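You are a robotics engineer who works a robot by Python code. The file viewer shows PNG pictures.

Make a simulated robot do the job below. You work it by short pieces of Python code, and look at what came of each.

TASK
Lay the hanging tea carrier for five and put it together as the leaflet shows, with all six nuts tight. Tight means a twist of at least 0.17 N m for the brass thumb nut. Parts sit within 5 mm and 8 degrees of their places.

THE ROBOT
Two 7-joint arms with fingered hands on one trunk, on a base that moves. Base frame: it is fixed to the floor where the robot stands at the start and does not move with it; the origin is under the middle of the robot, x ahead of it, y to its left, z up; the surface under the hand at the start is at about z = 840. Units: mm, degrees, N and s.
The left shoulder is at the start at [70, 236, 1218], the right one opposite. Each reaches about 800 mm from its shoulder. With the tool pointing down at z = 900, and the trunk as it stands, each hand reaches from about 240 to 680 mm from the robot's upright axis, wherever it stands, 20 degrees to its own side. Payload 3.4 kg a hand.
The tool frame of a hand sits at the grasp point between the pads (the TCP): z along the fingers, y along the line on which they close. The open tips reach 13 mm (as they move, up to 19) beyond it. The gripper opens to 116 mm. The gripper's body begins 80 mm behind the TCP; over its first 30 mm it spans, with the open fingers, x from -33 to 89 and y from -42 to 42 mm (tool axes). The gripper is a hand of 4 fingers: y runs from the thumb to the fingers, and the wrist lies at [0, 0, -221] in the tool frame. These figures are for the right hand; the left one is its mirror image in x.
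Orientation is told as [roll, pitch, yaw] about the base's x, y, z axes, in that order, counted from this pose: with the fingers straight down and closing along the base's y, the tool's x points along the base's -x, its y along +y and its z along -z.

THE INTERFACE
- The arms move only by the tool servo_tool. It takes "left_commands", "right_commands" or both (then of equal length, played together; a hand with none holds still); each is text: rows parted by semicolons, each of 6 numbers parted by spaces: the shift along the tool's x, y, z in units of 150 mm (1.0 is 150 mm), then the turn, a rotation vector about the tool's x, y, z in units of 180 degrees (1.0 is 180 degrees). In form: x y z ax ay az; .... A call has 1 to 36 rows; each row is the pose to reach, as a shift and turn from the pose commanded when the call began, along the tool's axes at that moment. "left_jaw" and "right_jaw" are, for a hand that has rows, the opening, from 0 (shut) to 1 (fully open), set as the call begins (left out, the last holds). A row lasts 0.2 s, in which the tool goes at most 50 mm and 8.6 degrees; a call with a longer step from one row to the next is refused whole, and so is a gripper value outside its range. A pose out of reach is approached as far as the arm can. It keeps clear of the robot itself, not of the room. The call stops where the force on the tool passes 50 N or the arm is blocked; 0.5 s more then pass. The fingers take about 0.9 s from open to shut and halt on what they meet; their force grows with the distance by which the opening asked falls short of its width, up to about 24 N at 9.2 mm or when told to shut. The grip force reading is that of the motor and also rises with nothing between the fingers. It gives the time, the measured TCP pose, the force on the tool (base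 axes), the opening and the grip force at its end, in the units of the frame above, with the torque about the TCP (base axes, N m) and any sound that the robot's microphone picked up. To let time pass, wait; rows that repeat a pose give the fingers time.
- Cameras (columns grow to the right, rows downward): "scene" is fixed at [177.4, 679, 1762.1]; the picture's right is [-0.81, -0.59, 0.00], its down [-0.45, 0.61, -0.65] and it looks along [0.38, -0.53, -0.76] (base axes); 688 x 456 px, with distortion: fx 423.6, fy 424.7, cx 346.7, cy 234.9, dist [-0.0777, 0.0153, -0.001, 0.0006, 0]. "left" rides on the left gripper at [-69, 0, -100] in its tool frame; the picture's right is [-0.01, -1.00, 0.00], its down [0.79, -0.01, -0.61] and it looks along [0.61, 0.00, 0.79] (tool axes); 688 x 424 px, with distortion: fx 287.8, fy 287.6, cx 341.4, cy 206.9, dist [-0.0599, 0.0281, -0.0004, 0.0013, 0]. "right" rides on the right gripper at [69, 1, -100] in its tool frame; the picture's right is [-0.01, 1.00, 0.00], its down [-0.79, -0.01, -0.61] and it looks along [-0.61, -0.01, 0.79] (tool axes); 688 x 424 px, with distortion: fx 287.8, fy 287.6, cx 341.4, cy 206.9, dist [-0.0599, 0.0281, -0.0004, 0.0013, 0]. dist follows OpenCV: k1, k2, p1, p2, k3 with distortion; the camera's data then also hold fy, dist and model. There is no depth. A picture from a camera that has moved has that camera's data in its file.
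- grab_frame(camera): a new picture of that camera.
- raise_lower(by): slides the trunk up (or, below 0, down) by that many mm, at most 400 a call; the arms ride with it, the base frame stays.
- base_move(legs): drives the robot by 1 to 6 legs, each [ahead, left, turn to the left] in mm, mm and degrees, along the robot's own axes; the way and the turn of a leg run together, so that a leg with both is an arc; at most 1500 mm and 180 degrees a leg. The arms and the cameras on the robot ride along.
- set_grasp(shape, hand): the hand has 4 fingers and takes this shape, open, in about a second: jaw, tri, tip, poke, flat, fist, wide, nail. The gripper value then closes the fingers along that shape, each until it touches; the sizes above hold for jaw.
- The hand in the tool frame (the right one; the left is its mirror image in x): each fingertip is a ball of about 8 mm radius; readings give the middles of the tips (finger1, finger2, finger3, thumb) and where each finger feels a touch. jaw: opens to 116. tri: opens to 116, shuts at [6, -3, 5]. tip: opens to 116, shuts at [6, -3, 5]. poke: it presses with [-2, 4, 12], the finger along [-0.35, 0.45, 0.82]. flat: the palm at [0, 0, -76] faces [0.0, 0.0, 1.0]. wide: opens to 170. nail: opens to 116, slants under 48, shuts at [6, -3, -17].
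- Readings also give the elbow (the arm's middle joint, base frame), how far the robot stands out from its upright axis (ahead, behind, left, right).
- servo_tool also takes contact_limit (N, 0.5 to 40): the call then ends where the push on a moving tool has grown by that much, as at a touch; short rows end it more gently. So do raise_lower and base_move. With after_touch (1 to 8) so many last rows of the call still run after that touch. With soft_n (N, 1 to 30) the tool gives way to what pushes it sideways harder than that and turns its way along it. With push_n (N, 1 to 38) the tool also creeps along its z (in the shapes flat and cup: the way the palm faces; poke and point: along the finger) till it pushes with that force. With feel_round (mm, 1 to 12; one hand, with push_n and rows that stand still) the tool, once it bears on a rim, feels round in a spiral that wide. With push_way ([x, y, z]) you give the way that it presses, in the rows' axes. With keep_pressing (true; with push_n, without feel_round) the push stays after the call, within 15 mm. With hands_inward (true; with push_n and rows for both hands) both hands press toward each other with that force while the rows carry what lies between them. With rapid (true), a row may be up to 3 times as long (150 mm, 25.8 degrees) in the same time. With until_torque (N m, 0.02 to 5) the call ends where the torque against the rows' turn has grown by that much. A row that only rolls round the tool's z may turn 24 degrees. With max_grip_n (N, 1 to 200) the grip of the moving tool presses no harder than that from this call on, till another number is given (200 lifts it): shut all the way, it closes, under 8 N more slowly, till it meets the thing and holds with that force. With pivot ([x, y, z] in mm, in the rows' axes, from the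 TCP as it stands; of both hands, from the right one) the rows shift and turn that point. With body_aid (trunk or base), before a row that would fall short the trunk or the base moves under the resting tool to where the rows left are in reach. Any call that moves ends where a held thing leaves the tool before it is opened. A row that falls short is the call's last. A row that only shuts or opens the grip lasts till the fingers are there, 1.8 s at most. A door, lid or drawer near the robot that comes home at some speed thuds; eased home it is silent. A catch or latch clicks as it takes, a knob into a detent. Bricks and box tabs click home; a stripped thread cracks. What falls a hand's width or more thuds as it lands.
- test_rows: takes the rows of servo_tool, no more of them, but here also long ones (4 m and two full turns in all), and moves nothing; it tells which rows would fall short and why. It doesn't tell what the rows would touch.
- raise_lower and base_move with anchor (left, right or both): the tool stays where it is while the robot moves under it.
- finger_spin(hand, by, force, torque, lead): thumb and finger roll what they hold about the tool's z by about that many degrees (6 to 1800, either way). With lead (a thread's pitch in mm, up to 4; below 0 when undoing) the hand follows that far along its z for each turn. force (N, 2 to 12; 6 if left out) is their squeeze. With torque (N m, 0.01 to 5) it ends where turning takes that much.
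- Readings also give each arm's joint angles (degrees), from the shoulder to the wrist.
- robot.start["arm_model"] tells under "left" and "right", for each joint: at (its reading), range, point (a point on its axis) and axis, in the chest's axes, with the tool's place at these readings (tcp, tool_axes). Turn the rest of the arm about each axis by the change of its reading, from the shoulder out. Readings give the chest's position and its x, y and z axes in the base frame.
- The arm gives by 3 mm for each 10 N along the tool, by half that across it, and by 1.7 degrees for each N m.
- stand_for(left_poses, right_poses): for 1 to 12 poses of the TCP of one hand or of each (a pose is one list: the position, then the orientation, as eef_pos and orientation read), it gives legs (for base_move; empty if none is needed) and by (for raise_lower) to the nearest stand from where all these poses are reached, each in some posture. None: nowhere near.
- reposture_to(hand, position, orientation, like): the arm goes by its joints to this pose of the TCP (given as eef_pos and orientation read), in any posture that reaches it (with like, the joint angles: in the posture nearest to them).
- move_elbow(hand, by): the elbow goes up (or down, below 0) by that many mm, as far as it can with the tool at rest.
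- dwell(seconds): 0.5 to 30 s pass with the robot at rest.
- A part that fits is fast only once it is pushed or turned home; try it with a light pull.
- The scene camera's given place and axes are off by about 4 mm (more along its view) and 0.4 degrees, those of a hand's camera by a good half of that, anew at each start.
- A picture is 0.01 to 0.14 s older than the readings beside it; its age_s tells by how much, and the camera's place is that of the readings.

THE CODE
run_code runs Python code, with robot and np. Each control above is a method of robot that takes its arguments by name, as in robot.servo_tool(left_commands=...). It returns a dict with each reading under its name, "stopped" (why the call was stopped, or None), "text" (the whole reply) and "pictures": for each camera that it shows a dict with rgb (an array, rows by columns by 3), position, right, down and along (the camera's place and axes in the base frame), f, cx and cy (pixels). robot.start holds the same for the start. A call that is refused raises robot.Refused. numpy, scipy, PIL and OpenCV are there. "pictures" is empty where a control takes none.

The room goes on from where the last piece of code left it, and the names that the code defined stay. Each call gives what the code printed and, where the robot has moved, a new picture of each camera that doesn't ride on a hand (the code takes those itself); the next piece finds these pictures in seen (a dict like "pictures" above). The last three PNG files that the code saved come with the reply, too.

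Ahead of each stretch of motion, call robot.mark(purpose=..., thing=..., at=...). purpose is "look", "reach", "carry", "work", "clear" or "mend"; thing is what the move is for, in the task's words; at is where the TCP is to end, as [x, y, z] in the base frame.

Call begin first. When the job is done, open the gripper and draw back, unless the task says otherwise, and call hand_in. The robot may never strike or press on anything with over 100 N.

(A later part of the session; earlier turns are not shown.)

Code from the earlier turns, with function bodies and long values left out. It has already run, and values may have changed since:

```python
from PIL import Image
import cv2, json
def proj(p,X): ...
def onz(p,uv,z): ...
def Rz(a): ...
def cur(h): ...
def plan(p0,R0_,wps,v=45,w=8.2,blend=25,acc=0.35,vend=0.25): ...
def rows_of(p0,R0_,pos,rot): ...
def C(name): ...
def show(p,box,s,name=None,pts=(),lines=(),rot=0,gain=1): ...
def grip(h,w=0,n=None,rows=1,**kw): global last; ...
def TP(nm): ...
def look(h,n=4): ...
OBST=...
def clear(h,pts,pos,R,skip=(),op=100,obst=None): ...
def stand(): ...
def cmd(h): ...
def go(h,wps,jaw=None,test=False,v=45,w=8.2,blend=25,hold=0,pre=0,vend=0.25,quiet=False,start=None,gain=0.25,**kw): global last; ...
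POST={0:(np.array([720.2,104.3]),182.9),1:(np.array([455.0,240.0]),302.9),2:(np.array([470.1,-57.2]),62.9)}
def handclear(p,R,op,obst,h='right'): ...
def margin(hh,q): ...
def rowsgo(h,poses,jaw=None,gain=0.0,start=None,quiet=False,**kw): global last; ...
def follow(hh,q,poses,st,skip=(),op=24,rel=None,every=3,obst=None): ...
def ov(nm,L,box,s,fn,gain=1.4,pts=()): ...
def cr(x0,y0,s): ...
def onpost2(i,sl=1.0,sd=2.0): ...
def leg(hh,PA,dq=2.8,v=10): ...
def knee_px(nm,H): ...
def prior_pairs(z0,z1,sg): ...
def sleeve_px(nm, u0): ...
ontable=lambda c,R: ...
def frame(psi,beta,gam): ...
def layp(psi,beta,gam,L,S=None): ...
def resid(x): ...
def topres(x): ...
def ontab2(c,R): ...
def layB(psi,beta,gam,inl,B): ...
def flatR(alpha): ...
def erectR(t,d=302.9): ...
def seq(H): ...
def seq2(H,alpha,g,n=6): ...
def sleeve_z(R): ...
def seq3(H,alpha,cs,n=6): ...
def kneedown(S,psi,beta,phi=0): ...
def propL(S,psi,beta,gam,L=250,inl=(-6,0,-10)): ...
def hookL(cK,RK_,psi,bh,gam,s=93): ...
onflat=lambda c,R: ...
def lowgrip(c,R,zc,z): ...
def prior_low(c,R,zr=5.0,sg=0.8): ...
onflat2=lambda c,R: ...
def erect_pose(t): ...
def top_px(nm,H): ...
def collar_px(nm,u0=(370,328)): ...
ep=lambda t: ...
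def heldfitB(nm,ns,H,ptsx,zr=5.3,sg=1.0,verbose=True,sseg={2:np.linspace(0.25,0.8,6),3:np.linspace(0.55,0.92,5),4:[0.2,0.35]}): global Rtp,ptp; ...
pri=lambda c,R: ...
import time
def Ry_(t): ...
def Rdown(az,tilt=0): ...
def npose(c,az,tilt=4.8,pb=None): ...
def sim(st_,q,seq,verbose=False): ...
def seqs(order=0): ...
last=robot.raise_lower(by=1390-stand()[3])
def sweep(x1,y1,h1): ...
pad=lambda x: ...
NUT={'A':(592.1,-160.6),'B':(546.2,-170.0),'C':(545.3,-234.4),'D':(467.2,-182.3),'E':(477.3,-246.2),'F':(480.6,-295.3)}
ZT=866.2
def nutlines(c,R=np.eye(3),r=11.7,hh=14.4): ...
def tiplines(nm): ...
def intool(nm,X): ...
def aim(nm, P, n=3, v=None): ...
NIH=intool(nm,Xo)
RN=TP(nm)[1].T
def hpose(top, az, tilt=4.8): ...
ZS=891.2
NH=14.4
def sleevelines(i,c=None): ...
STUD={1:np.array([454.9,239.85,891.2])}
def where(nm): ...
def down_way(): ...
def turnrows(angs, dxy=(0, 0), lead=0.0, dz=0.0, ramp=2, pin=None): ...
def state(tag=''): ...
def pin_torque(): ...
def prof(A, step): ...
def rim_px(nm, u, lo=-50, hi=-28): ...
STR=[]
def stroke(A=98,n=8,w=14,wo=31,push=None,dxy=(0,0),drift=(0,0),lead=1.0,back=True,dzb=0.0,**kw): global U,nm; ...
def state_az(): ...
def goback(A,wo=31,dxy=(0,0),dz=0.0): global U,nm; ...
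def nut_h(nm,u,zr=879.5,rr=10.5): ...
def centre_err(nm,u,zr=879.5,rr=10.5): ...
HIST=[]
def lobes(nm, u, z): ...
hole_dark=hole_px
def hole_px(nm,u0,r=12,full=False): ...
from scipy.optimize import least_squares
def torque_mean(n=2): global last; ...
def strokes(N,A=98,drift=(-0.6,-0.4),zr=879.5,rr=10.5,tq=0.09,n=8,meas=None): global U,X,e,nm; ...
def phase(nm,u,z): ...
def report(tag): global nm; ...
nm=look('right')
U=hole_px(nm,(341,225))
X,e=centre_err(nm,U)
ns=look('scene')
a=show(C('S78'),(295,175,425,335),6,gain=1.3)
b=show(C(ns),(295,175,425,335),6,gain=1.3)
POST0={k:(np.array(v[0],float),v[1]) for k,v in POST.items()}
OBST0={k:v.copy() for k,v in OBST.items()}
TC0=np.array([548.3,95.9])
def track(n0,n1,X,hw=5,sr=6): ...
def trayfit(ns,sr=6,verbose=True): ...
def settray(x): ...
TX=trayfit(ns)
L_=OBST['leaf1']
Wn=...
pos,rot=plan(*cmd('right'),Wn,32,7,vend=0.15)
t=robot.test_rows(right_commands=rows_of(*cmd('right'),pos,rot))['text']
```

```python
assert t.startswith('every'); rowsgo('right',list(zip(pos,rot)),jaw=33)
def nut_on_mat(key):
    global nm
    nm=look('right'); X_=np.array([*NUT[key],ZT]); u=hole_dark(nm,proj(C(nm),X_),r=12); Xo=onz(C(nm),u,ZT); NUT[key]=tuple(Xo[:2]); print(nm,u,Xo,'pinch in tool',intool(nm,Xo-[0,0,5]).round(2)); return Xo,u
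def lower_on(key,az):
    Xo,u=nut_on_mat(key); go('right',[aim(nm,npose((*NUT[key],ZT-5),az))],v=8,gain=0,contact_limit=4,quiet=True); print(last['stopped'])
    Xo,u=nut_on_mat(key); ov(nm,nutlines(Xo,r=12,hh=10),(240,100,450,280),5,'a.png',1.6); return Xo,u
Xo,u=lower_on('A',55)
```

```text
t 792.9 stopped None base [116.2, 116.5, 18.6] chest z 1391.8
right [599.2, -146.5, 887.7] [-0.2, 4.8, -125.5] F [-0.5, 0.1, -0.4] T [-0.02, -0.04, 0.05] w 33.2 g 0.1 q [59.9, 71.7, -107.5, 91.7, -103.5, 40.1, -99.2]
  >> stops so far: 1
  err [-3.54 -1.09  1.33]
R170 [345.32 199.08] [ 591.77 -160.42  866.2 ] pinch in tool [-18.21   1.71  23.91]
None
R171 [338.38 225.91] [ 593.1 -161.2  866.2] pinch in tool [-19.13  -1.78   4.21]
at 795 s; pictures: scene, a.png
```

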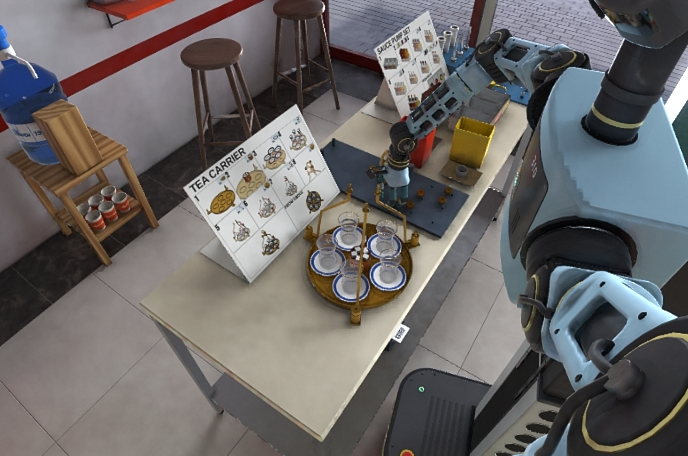

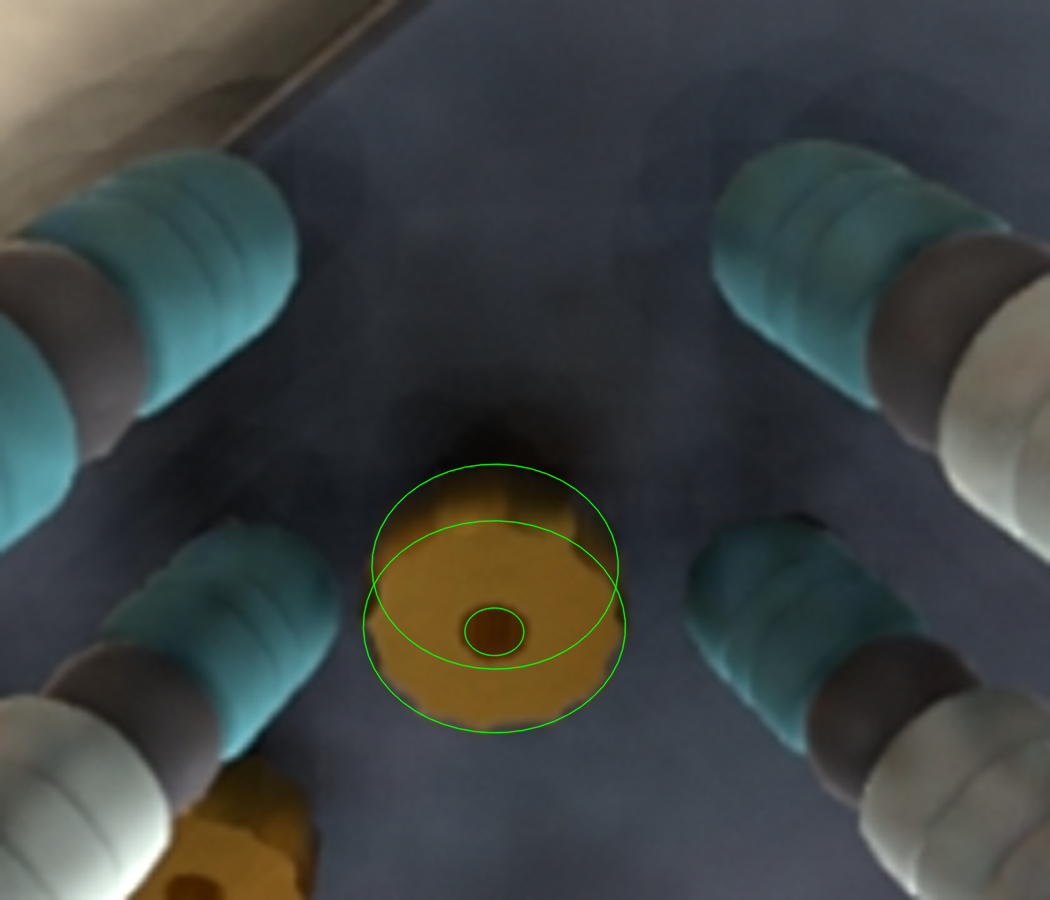

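```python
def pinch(key):
    global NIH,RN,U,nm
    grip('right',14,n=8,rows=3); nm=look('right'); U=hole_px(nm,(340,224)); Xo=onz(C(nm),U,ZT); NIH=intool(nm,Xo); RN=TP(nm)[1].T; print(U,'top in tool',NIH.round(2))
pinch('A')
robot.mark(purpose='carry',thing='second thumb nut onto the far post stud',at=npose((*POST[0][0],894),48)[0].round().tolist())
az0=POST[0][1]-180+47
Wn=[hpose((*NUT['A'],905),55),hpose((650,-90,945),50),hpose((700,-10,962),45),hpose((722,60,955),46),hpose((*POST[0][0],ZS+NH+34),az0),hpose((*POST[0][0],ZS+NH+19),az0)]
pos,rot=plan(*cmd('right'),Wn,20,6,vend=0.15); Q,_=follow('right',np.array(last['right_joint angles']),list(zip(pos,rot)),stand(),(),22,every=1)
t=robot.test_rows(right_commands=rows_of(*cmd('right'),pos,rot))['text']; print(len(pos),t)
```

```text
t 800.1 stopped None base [116.2, 116.5, 18.6] chest z 1391.8
right [604.2, -146.6, 867.0] [-0.2, 4.8, -125.0] F [-0.3, -0.2, -1.0] T [0.01, 0.0, -0.01] w 19.4 g 7.7 q [57.7, 68.1, -107.5, 86.6, -101.7, 37.7, -101.5]
  >> stops so far: 1
  tips [[19.3, 7.5, -0.1], [-18.8, 17.1, 4.0], [-19.1, -18.6, 4.0], [19.5, -10.9, 2.1]] {'right_touch': [None, [-17.8, 12.1, 3.7], [-19.8, -12.1, 3.6], None]}
[342.01 226.83] top in tool [-19.01  -0.13  -1.11]
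0 [ 605. -145.  874.] [  58.   69. -107.   88. -103.   39. -101.] e 0 sw 28 (40, 'hub', 'prox') 
1 [ 605. -145.  887.] [  60.   71. -107.   91. -103.   40. -100.] e 0 sw 27 (40, 'hub', 'prox') 
2 [ 608. -141.  905.] [  62.   73. -106.   94. -103.   43.  -99.] e 0 sw 25 (41, 'hub', 'prox') 
3 [ 618. -128.  915.] [  63.   72. -105.   94. -103.   46.  -97.] e 0 sw 22 (46, 'hub', 'prox') 
4 [ 630. -115.  923.] [  64.   70. -105.   93. -103.   48.  -96.] e 0 sw 20 (55, 'hub', 'prox') 
5 [ 641. -102.  931.] [  66.   68. -104.   92. -102.   50.  -94.] e 0 sw 19 (66, 'hub', 'prox') 
6 [652. -88. 938.] [  67.   65. -103.   90. -101.   52.  -93.] e 0 sw 17 (65, 'g2', 'prox') 
7 [663. -74. 945.] [  68.   63. -102.   89. -101.   53.  -91.] e 0 sw 15 (59, 'g2', 'dist') 
8 [673. -59. 949.] [  68.   60. -102.   86. -100.   55.  -90.] e 0 sw 14 (53, 'g2', 'dist') 
9 [683. -43. 952.] [  69.   57. -101.   84. -100.   56.  -89.] e 0 sw 13 (49, 'g2', 'dist') 
10 [693. -28. 956.] [  70.   54. -100.   81.  -99.   57.  -88.] e 0 sw 12 (49, 'g2', 'dist') 
11 [704. -12. 959.] [  70.   50. -100.   78.  -98.   58.  -87.] e 0 sw 11 (45, 'g2', 'dist') 
12 [713.   5. 961.] [ 70.  47. -99.  74. -98.  59. -86.] e 0 sw 10 (43, 'g2', 'dist') 
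13 [719.  22. 961.] [ 70.  43. -99.  71. -97.  60. -86.] e 0 sw 9 (34, 'P0', 'prox') 
14 [725.  40. 959.] [ 70.  39. -99.  67. -97.  60. -87.] e 0 sw 9 (28, 'P0', 'prox') 
15 [730.  59. 957.] [ 70.  35. -98.  62. -96.  60. -87.] e 0 sw 8 (16, 'P0', 'prox') 
16 [734.  77. 953.] [ 70.  31. -98.  58. -96.  61. -88.] e 0 sw 7 (8, 'P0', 'prox') 
17 [734.  95. 946.] [ 69.  27. -98.  53. -95.  60. -90.] e 0 sw 7 (8, 'P0', 'prox') 
18 [734. 107. 937.] [ 68.  23. -98.  49. -95.  60. -92.] e 0 sw 6 (15, 'P0', 'prox') 
19 [734. 111. 928.] [ 67.  21. -98.  46. -95.  59. -93.] e 0 sw 6 (16, 'P0', 'prox') 
20 [734. 111. 925.] [ 67.  21. -98.  45. -95.  59. -94.] e 0 sw 6 (16, 'P0', 'prox') 
21 every row is in reach
right fingertips at the last pose, as now bent (base frame): [[751.0, 119.0, 927.0], [733.0, 84.0, 920.0], [707.0, 107.0, 920.0], [737.0, 131.0, 925.0]]
at 800 s; pictures: scene
```

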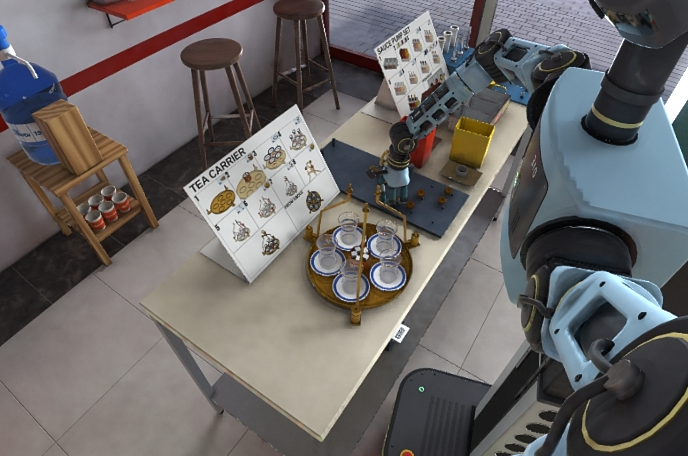

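```python
Wn=[hpose((*NUT['A'],905),55),hpose((655,-90,945),50),hpose((714,-10,970),42),hpose((738,62,970),40),hpose((*(POST[0][0]+[4,0]),ZS+NH+38),az0),hpose((*POST[0][0],ZS+NH+19),az0)]
def vet(W,v=20,w=6,op=22,minc=12,blend=25,skip=()):
    global pos,rot,Q
    pos,rot=plan(*cmd('right'),W,v,w,blend,vend=0.15); Q,PT_=follow('right',np.array(last['right_joint angles']),list(zip(pos,rot)),stand(),every=0)
    cl=[(clear('right',pts,p_,R_,skip,op)[0],i) for i,(pts,p_,R_) in enumerate(zip(PT_,pos,rot))]; t=robot.test_rows(right_commands=rows_of(*cmd('right'),pos,rot))['text']
    print(len(pos),'rows; nearest',sorted(cl)[:3],'q end',Q[-1].round(),'margin',min(margin('right',q).min() for q in Q).round(),t.split('\n')[0])
    return t.startswith('every') and min(cl)[0][0]>=minc and len(pos)<=36
if vet(Wn):
    rowsgo('right',list(zip(pos,rot))); print(last['right_touch'])
    nm=look('right'); U=hole_px(nm,U); print(nm,U); p_,R_=TP(nm)
    a=ov(nm,nutlines(p_+R_@NIH,R_@RN,r=12,hh=10)+sleevelines(0),(305,150,375,250),10,None,1.6); b=show(C(nm),(305,150,375,250),10,gain=1.8); Image.fromarray(np.hstack([a,b])).save('a.png')
```

```text
22 rows; nearest [((16, 'P0', 'prox'), 21), ((17, 'P0', 'prox'), 20), ((18, 'P0', 'prox'), 19)] q end [ 67.  21. -98.  45. -94.  59. -94.] margin 40.0 every row is in reach
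t 805.6 stopped None base [116.2, 116.5, 18.6] chest z 1388.7
right [733.0, 108.5, 923.7] [-0.2, 4.6, -131.7] F [-0.5, 0.3, -1.0] T [0.02, -0.02, 0.02] w 19.3 g 8.2 q [67.5, 22.2, -98.4, 47.1, -94.1, 58.8, -92.6]
  >> stops so far: 1
  err [-0.52 -2.98 -1.38]
[None, [-18.0, 11.6, 3.2], [-18.7, -12.4, 3.0], None]
R173 [342.08 226.71]
at 806 s; pictures: scene, a.png
```

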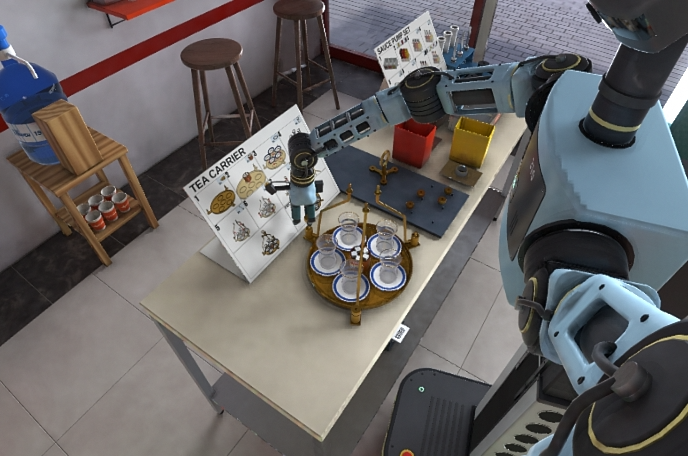

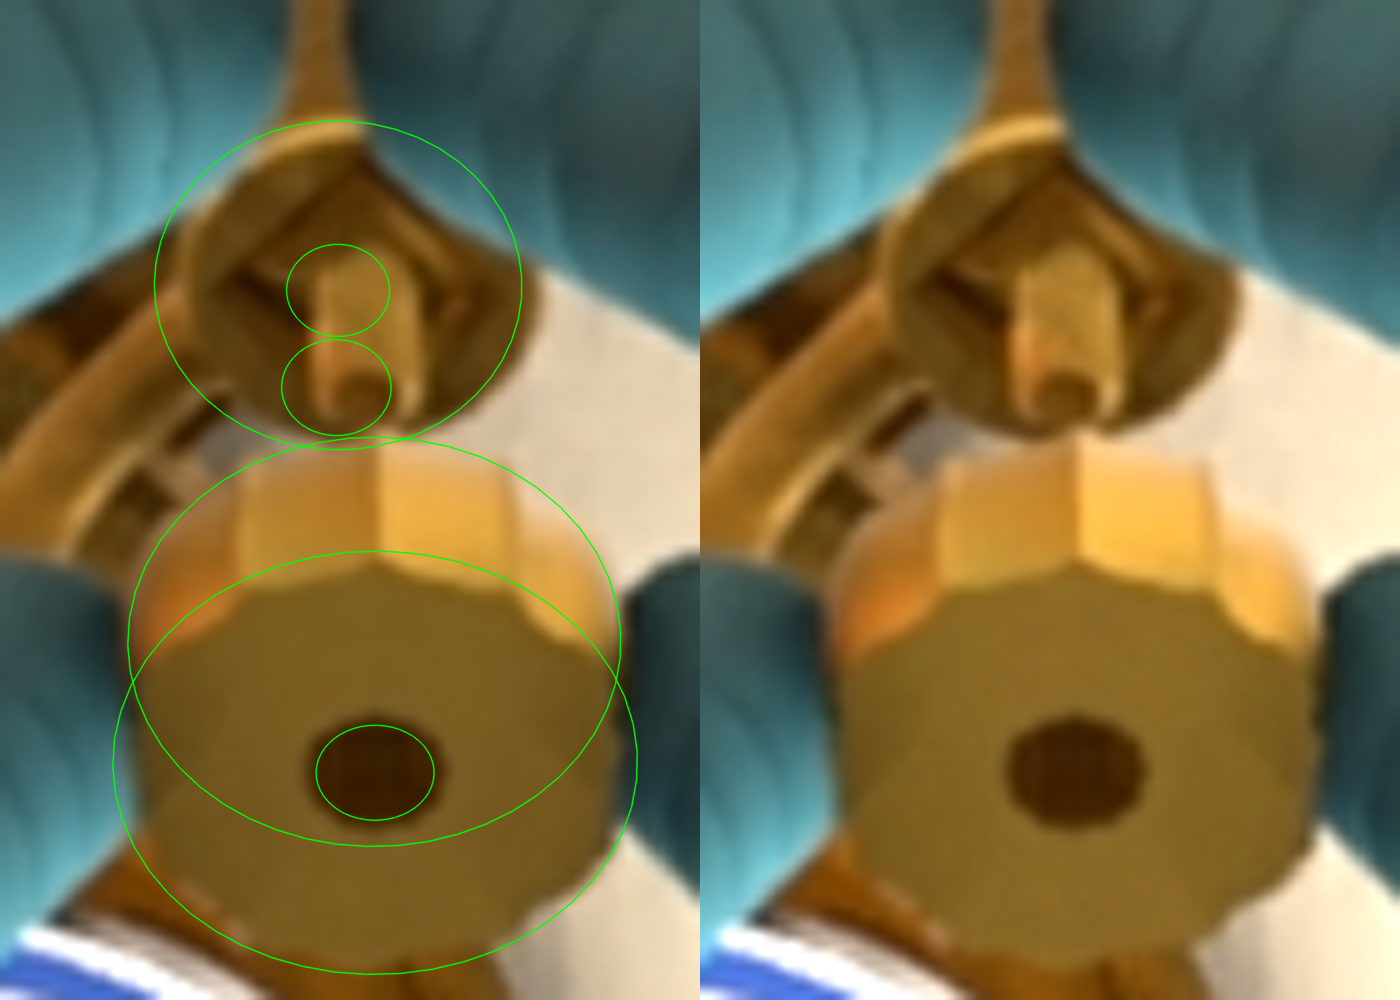

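```python
f=cr(305,150,10); STUD[0]=onz(C(nm),f(368,398),ZS); b,ax=where(nm); print(STUD[0],'offset',b-STUD[0])
go('right',[aim(nm,hpose(STUD[0]+[0,0,NH+3.0],az0))],v=5,gain=0,contact_limit=2.5,quiet=True)
def check_nut(i,fn='a.png'):
    global nm,U
    nm=look('right'); U=hole_px(nm,U); b,ax=where(nm); p_,R_=TP(nm); print(nm,U,'offset',(b-STUD[i]).round(2),'F',last['right_ft_force'],last.get('right_mean force'),last['stopped'])
    ov(nm,nutlines(p_+R_@NIH,R_@RN,r=12,hh=10)+sleevelines(i,STUD[i][:2]),(305,150,375,250),10,fn,1.7); return b-STUD[i]
off=check_nut(0)
```

```text
[721.72  95.6  891.2 ] offset [-0.95 -1.43 17.84]
R174 [342.08 226.72] offset [ 0.29 -0.29  3.67] F [0.6, -0.6, -0.4] None None
at 807 s; pictures: scene, a.png
```

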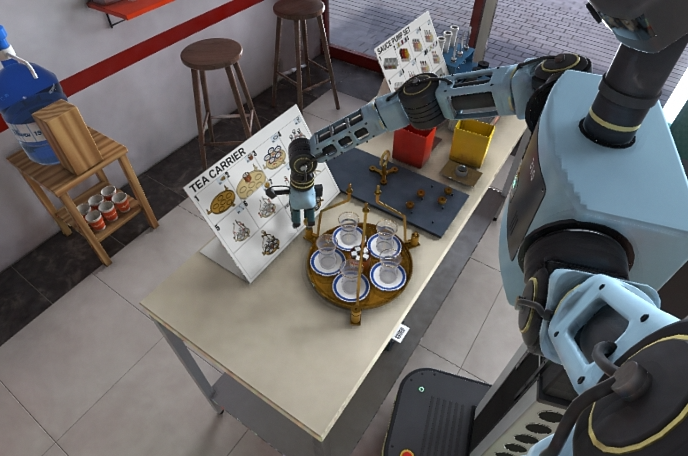

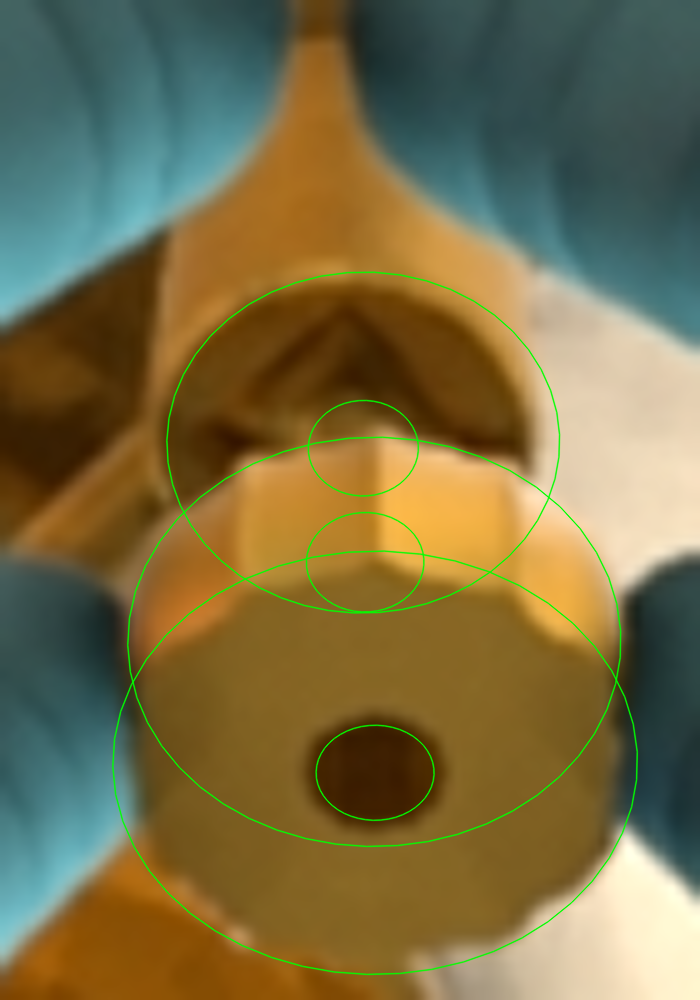

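```python
pc,Rc=cmd('right'); d=Rc@[0,-1.3,0]; d[2]=0
rowsgo('right',[(pc+d+[0,0,-z],Rc) for z in (1,2,3,4,5,6,7,8,9)],contact_limit=2.5,quiet=True); state('down')
off=check_nut(0)
```

```text
down t 809.3 pin [720.2  97.9 897.9] az 49.0 F [-0.3, -0.3, 0.3] mean None T [0.0, 0.02, 0.01] g 8.3 w 19.4 [[-18.0, 11.8, 3.5], [-19.4, -12.7, 4.0]] |  
R175 [342.18 226.76] offset [-0.81  0.37 -3.46] F [-0.3, -0.3, 0.3] None None
at 809 s; pictures: scene, a.png
```

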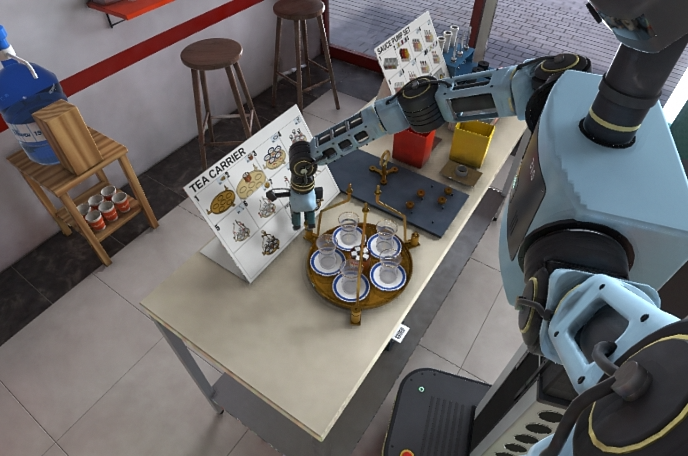

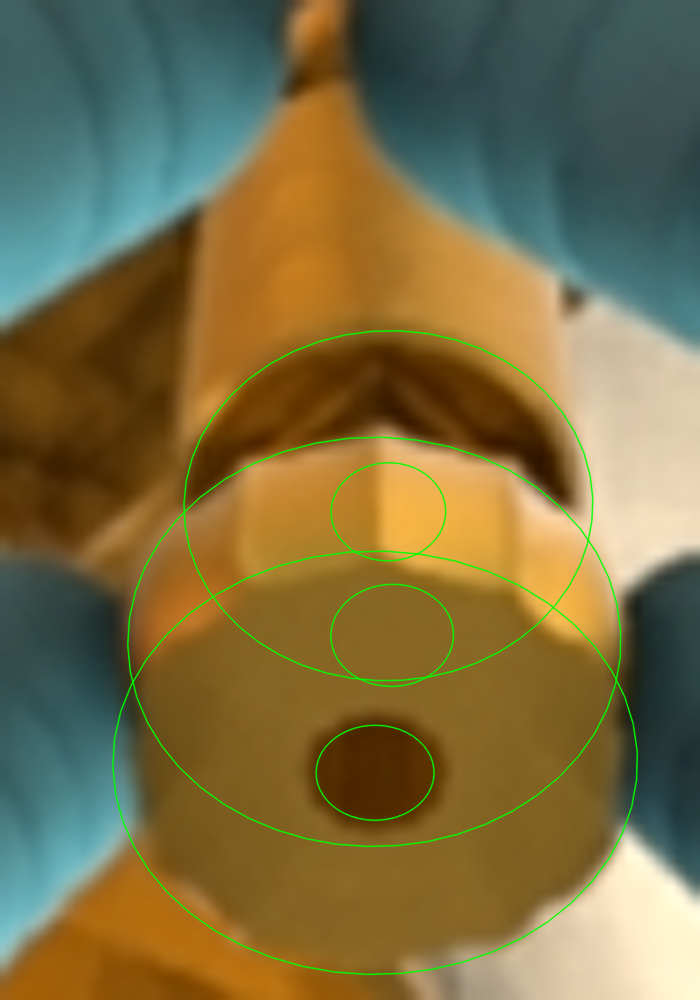

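```python
robot.mark(purpose='work',thing='second thumb nut on the far post stud',at=npose((*POST[0][0],890),0)[0].round().tolist())
PIN=np.array([-19.1,-0.3,4.2])
rowsgo('right',turnrows([0]*5+prof(46,8.3)+[46]*2),push_n=2.5,push_way=down_way(),quiet=True); state('half'); off=check_nut(0)
print(nut_h(nm,U))
```

```text
half t 812.2 pin [718.7  97.  892.3] az 2.9 F [0.4, -0.3, 1.7] mean [1.88, -1.6, 2.25] T [0.02, 0.02, 0.04] g 8.1 w 19.2 [[-18.1, 12.7, 3.6], [-19.5, -11.9, 4.2]] |  
R176 [344.16 227.57] offset [-2.59  0.29 -8.59] F [0.4, -0.3, 1.7] [1.88, -1.6, 2.25] None
[720.28  95.15 899.24]
at 812 s; pictures: scene, a.png
```

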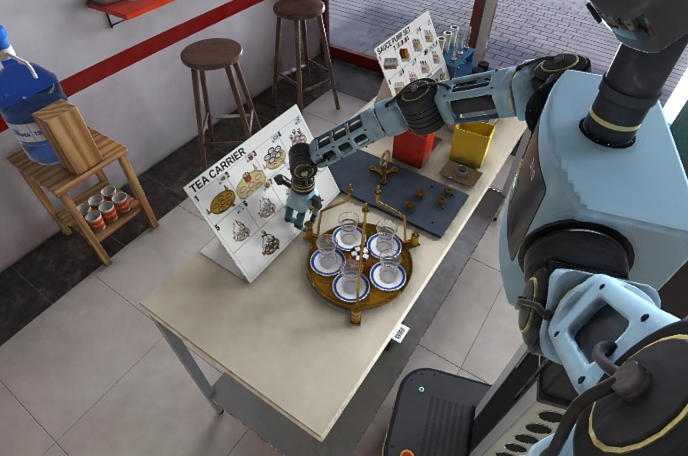

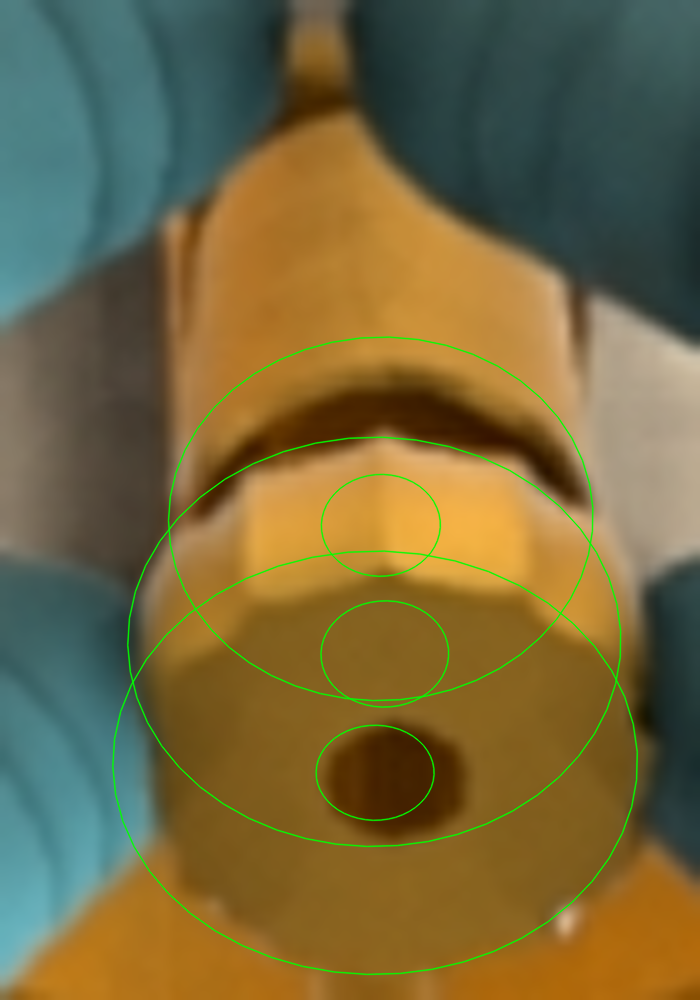

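```python
rowsgo('right',turnrows(prof(47,8.3)+[47]*2,dxy=(0.9,-0.8)),push_n=2.5,push_way=down_way(),quiet=True); state('end')
def backrows(A,dxy,dz,hump=0):
    angs=[0]+prof(-A,16); rows=turnrows(angs,dxy=dxy,dz=dz,ramp=6)
    return [(p+[0,0,hump*min(1,(k+1)/1.5)*min(1,(len(rows)-1-k)/1.6)],R) for k,(p,R) in enumerate(rows)]
rowsgo('right',backrows(93,(-0.5,0.4),1.5,hump=5),jaw=30.5,rapid=True,quiet=True); state('back')
nm=look('right'); U=hole_px(nm,U); PIN=np.array([-18.7,-0.6,4.4]); X,e=centre_err(nm,U); print(U,X,e)
show(C(nm),(200,100,480,300),5,'a.png',gain=1.3);
```

```text
end t 814.2 pin [720.7  97.2 890.9] az 315.7 F [0.4, -0.3, 3.4] mean [1.28, 0.48, 2.59] T [0.07, 0.03, 0.01] g 7.8 w 19.3 [[-17.7, 11.7, 3.5], [-18.2, -11.3, 4.0]] |  
back t 816.4 pin [720.6  97.8 891.6] az 48.9 F [-0.4, 0.2, 0.9] mean None T [-0.04, 0.04, 0.04] g 0.1 w 31.6 [] |  
[343.6  230.92] [720.6   95.25 897.78] [-0.7  -2.42  1.55]
at 816 s; pictures: scene, a.png
```

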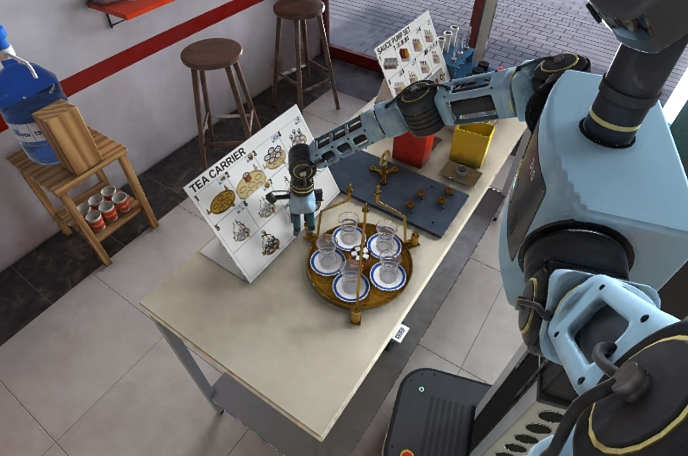

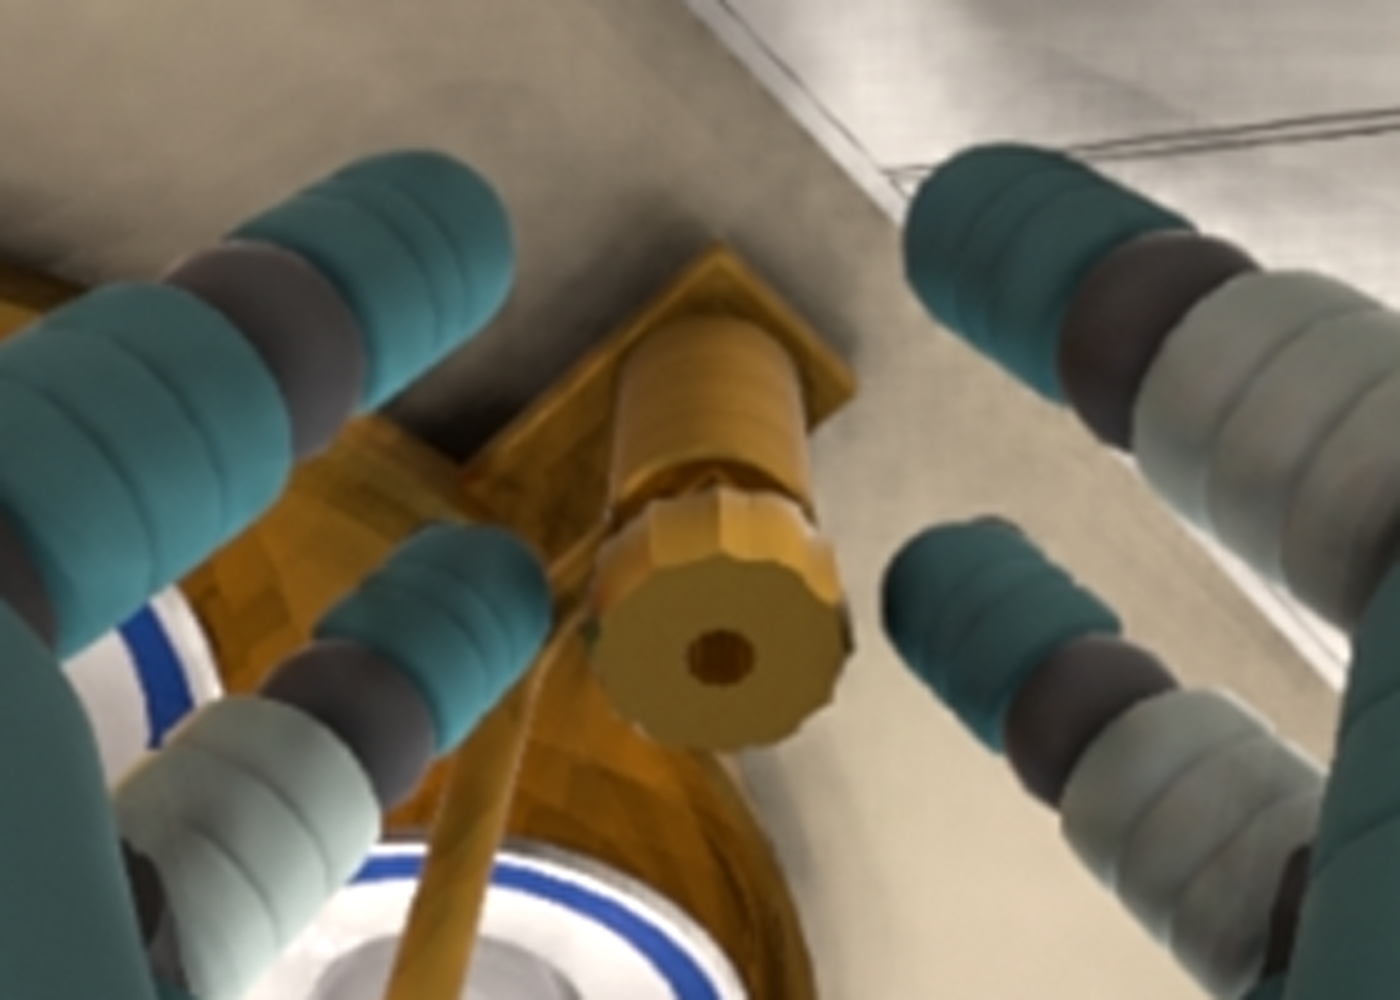

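```python
def recentre(meas=None,g=0.9):
    global nm,U,X,e
    pc,Rc=cmd('right'); rowsgo('right',[(pc+e*g,Rc)]*2,quiet=True)
    nm=look('right',2); U=hole_px(nm,(341,225)); X,e=(meas or centre_err)(nm,U); print('  recentred',U,X.round(2),e.round(1))
DRIFT=np.zeros(2)
def strokes(N,A=98,tq=0.085,n=8,meas=None,hump=0,wo=31):
    global U,nm,X,e,DRIFT
    meas=meas or centre_err
    for k in range(N):
        if np.linalg.norm(e)>2.3: recentre(meas)
        rows=turnrows([0,0]+prof(A,8.3),lead=1.0); dr=DRIFT.copy()
        rows=[(p+np.array([*dr,0])*max(0,j-1)/(len(rows)-2),R) for j,(p,R) in enumerate(rows)]; rows+=rows[-1:]*2
        rowsgo('right',rows,jaw=14,max_grip_n=n,quiet=True); T=pin_torque(); stp=last['stopped']; snd=last.get('sound')
        if T>0.065: Ts=torque_mean(2); print('   torques',Ts.round(3)); T=Ts.mean()
        F=np.array(last.get('right_mean force') or last['right_ft_force']); tch=[t for t in (last.get('right_touch') or []) if t is not None]
        n1=look('right',1); STR.append(n1); u1=hole_px(n1,U)
        if stp or len(tch)<2: state('stopped'); return
        DRIFT=np.clip(DRIFT+0.15*F[:2],-2.5,2.5); cor=np.clip(0.4*e,-1,1)
        rowsgo('right',backrows(A,-dr+cor[:2],cor[2],hump),jaw=wo,rapid=True,quiet=True)
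        nm=look('right',2); STR.append(nm); U=hole_px(nm,U,r=12); X,e=meas(nm,U); HIST.append((X,T))
        print('t',last['time'],'F',F.round(1),'T',round(T,3),'end hole',u1.round(1),'| nut',X.round(2),'ph',float(phase(nm,U,X[2])[2][2]),'err',e.round(1),'az',round(state_az(),1),'drift',DRIFT.round(1),snd or '',last['stopped'] or '')
        if T>tq or np.linalg.norm(F[:2])>6 or np.linalg.norm(e)>4.5 or last['stopped']: print('halt'); return
t0=time.time(); strokes(8,A=93,hump=5,wo=30.5); print(time.time()-t0)
Image.fromarray(np.hstack([show(C(k),(295,150,385,255),4,gain=1.6) for k in STR[-4:]])).save('a.png')
```

```text
recentred [341.56 224.72] [720.32  95.06 897.83] [ 0.1 -0.2 -0.2]
t 824.1 F [ 2.5  2.9 -0.8] T 0.029 end hole [339.8 223.7] | nut [720.79  95.65 897.47] ph 15.7 err [ 1.1  0.4 -1.1] az 48.5 drift [0.4 0.4]  
t 830.4 F [-0.6  2.   1. ] T -0.003 end hole [341.  224.1] | nut [720.71  95.38 897.41] ph 11.7 err [0.8 0.5 0.1] az 48.7 drift [0.3 0.7]  
t 837.1 F [-0.8  0.7 -0.6] T 0.028 end hole [341.8 224.3] | nut [720.5   94.9  897.05] ph 12.8 err [ 0.6 -0.5 -0.5] az 48.5 drift [0.2 0.8]  
t 844.3 F [-2.2 -0.6 -2.3] T 0.013 end hole [341.2 225. ] | nut [720.3   95.3  897.03] ph 11.1 err [-0.8 -1.8  0.2] az 48.8 drift [-0.2  0.7]  
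t 851.3 F [ 1.3  0.1 -1. ] T -0.001 end hole [342.  226.4] | nut [720.41  95.4  896.83] ph 15.2 err [-0.1  1.1  0.2] az 48.9 drift [0.  0.8]  
t 857.5 F [-1.   2.3 -0.9] T 0.026 end hole [339.6 225.9] | nut [720.07  96.12 896.48] ph 16.5 err [ 0.5  0.2 -0.2] az 48.8 drift [-0.1  1.1]  
t 868.1 F [-1.6 -0.2  0.2] T 0.016 end hole [342.7 225.7] | nut [720.89  94.55 896.4 ] ph 18.2 err [ 0.7 -0.2 -0.9] az 48.8 drift [-0.4  1.1]  
t 874.9 F [ 1.6  2.5 -1.1] T -0.007 end hole [342.2 223.9] | nut [720.64  95.28 895.81] ph 20.1 err [ 0.7 -0.   1.7] az 48.7 drift [-0.1  1.4]  
124.46082997322083
at 875 s; pictures: scene, a.png
```

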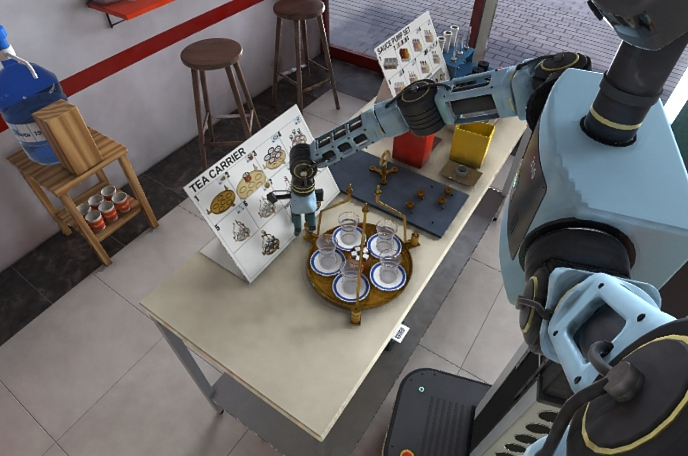

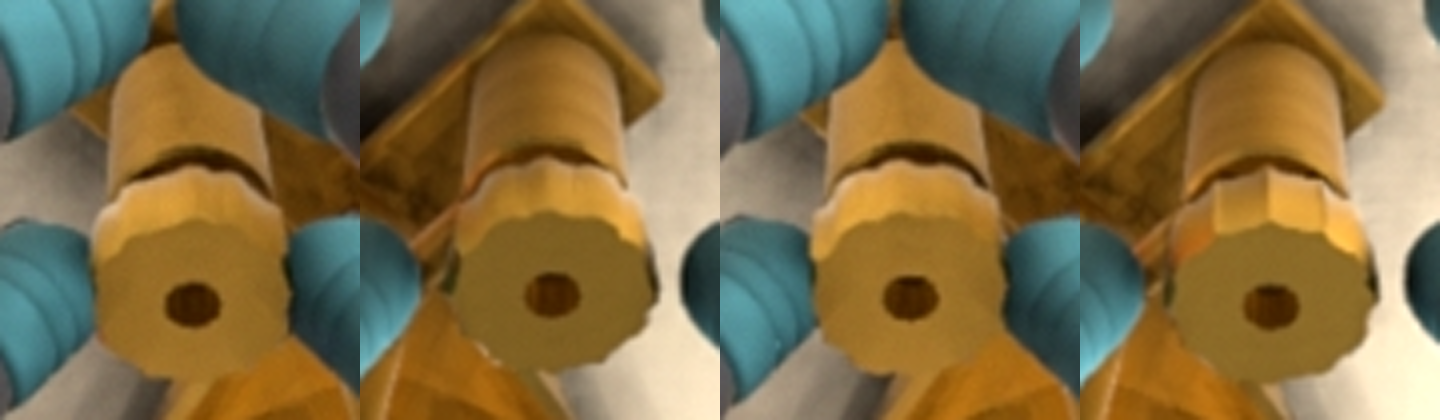

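```python
strokes(10,A=93,hump=5,wo=30.5)
Image.fromarray(np.hstack([show(C(k),(295,150,385,255),4,gain=1.6) for k in STR[-4:]])).save('a.png')
```

```text
t 881.4 F [-1.   1.1 -1.6] T 0.03 end hole [340.9 226.1] | nut [720.7   95.26 895.72] ph 18.7 err [-0.9 -1.   0.3] az 48.5 drift [-0.3  1.6]  
t 892.0 F [-0.5 -2.6  1.4] T 0.03 end hole [342.1 227.7] | nut [719.9   95.   895.45] ph 20.2 err [-1.5 -0.2 -0.2] az 48.5 drift [-0.4  1.2]  
t 898.6 F [-0.2 -0.5 -0.1] T 0.021 end hole [340.  226.8] | nut [720.86  96.18 895.47] ph 20.3 err [0.4 0.1 0.5] az 48.7 drift [-0.4  1.1]  
t 905.5 F [ 0.8  2.  -0.3] T 0.006 end hole [341.7 224.7] | nut [719.88  94.89 895.07] ph 14.1 err [-1.1 -1.  -0.7] az 48.5 drift [-0.3  1.4]  
t 916.6 F [ 1.5 -0.8 -0.2] T 0.039 end hole [340.9 226.8] | nut [720.64  96.37 894.99] ph 10.1 err [1.3 0.2 0.7] az 48.7 drift [-0.1  1.3]  
t 922.8 F [-1.   2.4 -0.8] T 0.027 end hole [340.7 225. ] | nut [720.61  96.53 894.81] ph 5.0 err [ 1.2  0.3 -0.1] az 48.7 drift [-0.2  1.7]  
t 929.5 F [-0.2  2.1 -1.1] T 0.064 end hole [340.7 223.8] | nut [720.72  96.   894.57] ph 4.2 err [-0.4 -0.3 -1.6] az 48.9 drift [-0.2  2. ]  
t 936.6 F [-1.4 -0.3  0.3] T 0.028 end hole [341.8 224.2] | nut [721.07  95.4  894.5 ] ph 1.7 err [-1.6  1.5  0.5] az 49.0 drift [-0.5  2. ]  
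   torques [0.14 0.09 0.1 ]
t 948.7 F [-0.4  0.9 -0.7] T 0.108 end hole [341.4 225.9] | nut [721.53  95.6  894.54] ph 13.4 err [-0.4 -0.4  0.8] az 48.7 drift [-0.5  2.1]  
halt
at 949 s; pictures: scene, a.png
```

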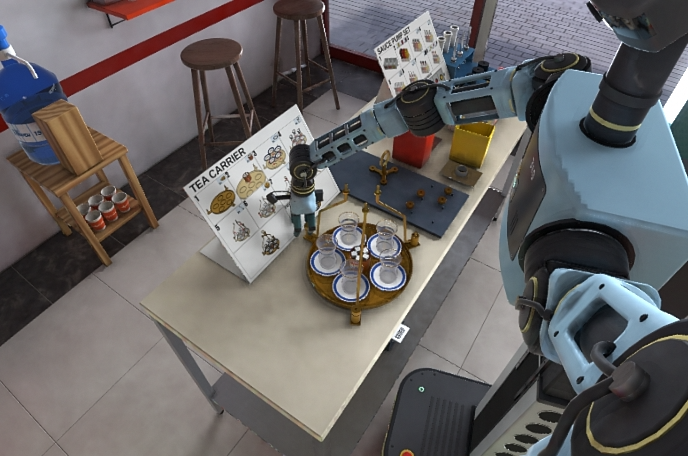

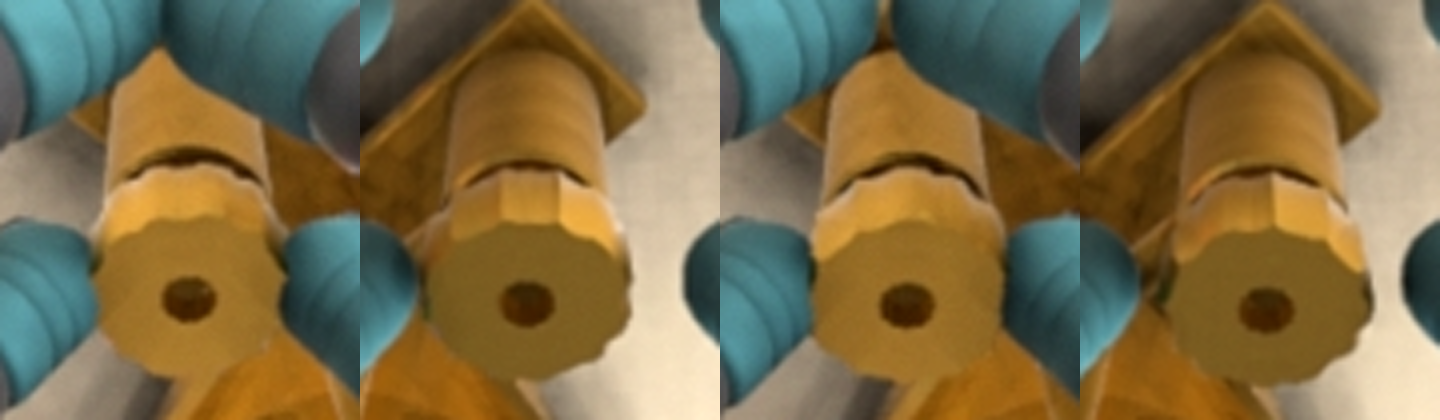

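```python
def tighten(N=16,goal=0.26,step=4,Z=None):
    global nm
    grip('right',0,n=200,rows=4); nm=look('right',1); u0=hole_px(nm,U); print('gripped',u0,round(pin_torque(),3)); peak=0
    for k in range(N):
        rowsgo('right',turnrows([0.6*step,step,step,step],lead=1.0),quiet=True); T=pin_torque()
        if T>goal-0.02: T=torque_mean(1).mean()
        nm=look('right',1); u=hole_px(nm,u0); R=cur('right')[1]; F=np.array(last.get('right_mean force') or last['right_ft_force']); peak=max(peak,T)
        print(k,'az',round(state_az(),1),'T',round(T,3),'F tool',(R.T@F).round(1),'hole',u,[t for t in (last.get('right_touch') or []) if t],last['stopped'] or '',last.get('sound',''))
        if T>goal: print('confirm',torque_mean(1).round(3)); return True
        if abs(u[1]-225)>5.5 or T<peak-0.1 or last['stopped']: print('slipping'); return False
    return False
robot.mark(purpose='work',thing='tighten the second thumb nut',at=npose((*POST[0][0],890),15)[0].round().tolist())
ph0=phase(nm,U,X[2])[2]; ok=tighten()
show(C(nm),(290,160,395,270),8,'b.png',gain=1.5);
```

```text
t 950.8 stopped None base [116.2, 116.5, 18.6] chest z 1388.2
right [733.3, 109.7, 894.0] [0.9, 4.6, -131.3] F [1.0, 0.2, -1.0] T [0.0, 0.0, 0.02] w 3.8 g 24.7 q [64.5, 16.2, -100.3, 36.5, -91.9, 55.3, -97.1]
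  >> stops so far: 1
  tips [[19.5, 6.8, 4.0], [-19.1, 15.5, 3.8], [-19.0, -17.3, 4.0], [18.9, -3.1, 2.9]] {'right_touch': [None, [-18.6, 11.5, 3.2], [-17.7, -12.1, 4.2], None]}
gripped [341.17 228.  ] 0.019
0 az 45.0 T 0.095 F tool [1.1 0.3 0.5] hole [341.15 227.99] [[-18.6, 10.7, 3.4], [-17.4, -12.4, 3.8]]  
1 az 41.1 T 0.14 F tool [0.8 0.  1.6] hole [340.98 227.76] [[-18.7, 10.9, 4.0], [-17.6, -12.4, 3.6]]  
2 az 36.7 T 0.109 F tool [2.5 0.1 1.4] hole [341.12 227.62] [[-19.4, 11.1, 3.3], [-18.3, -12.6, 3.7]]  
3 az 33.1 T 0.13 F tool [3.2 0.6 1.1] hole [341.12 227.59] [[-18.4, 10.8, 4.5], [-18.0, -11.7, 3.9]]  
4 az 29.1 T 0.157 F tool [2.7 0.2 2.1] hole [341.03 227.51] [[-19.0, 11.1, 3.7], [-17.1, -11.8, 4.2]]  
5 az 25.1 T 0.2 F tool [ 2.8 -0.5  2.5] hole [340.98 227.31] [[-18.2, 11.0, 4.2], [-17.9, -12.2, 4.2]]  
6 az 20.9 T 0.238 F tool [ 1. -1.  1.] hole [341.06 227.79] [[-19.6, 10.7, 3.3], [-18.2, -12.0, 4.4]]  
7 az 17.1 T 0.194 F tool [ 1.3 -2.4  0.6] hole [340.77 227.66] [[-19.0, 11.1, 4.0], [-18.1, -11.5, 3.5]]  
8 az 12.7 T 0.192 F tool [ 3.3 -2.2  2.4] hole [340.64 227.21] [[-18.5, 11.9, 3.9], [-18.0, -11.4, 3.9]]  
9 az 9.1 T 0.196 F tool [ 2.4 -2.5  1.3] hole [340.61 227.47] [[-19.3, 10.3, 4.0], [-18.9, -13.2, 4.4]]  
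10 az 5.2 T 0.211 F tool [ 2.4 -2.2  2.4] hole [340.61 227.17] [[-19.2, 10.4, 4.3], [-17.4, -12.5, 3.8]]  
11 az 0.9 T 0.237 F tool [ 0.9 -3.3  2.9] hole [340.49 227.33] [[-19.6, 10.7, 3.7], [-17.8, -12.9, 4.7]]  
12 az 357.1 T 0.262 F tool [ 1.8 -2.8  2.8] hole [340.61 227.21] [[-18.7, 10.6, 4.2], [-17.8, -14.1, 3.6]]  
confirm [0.26 0.27]
at 964 s; pictures: scene, b.png
```

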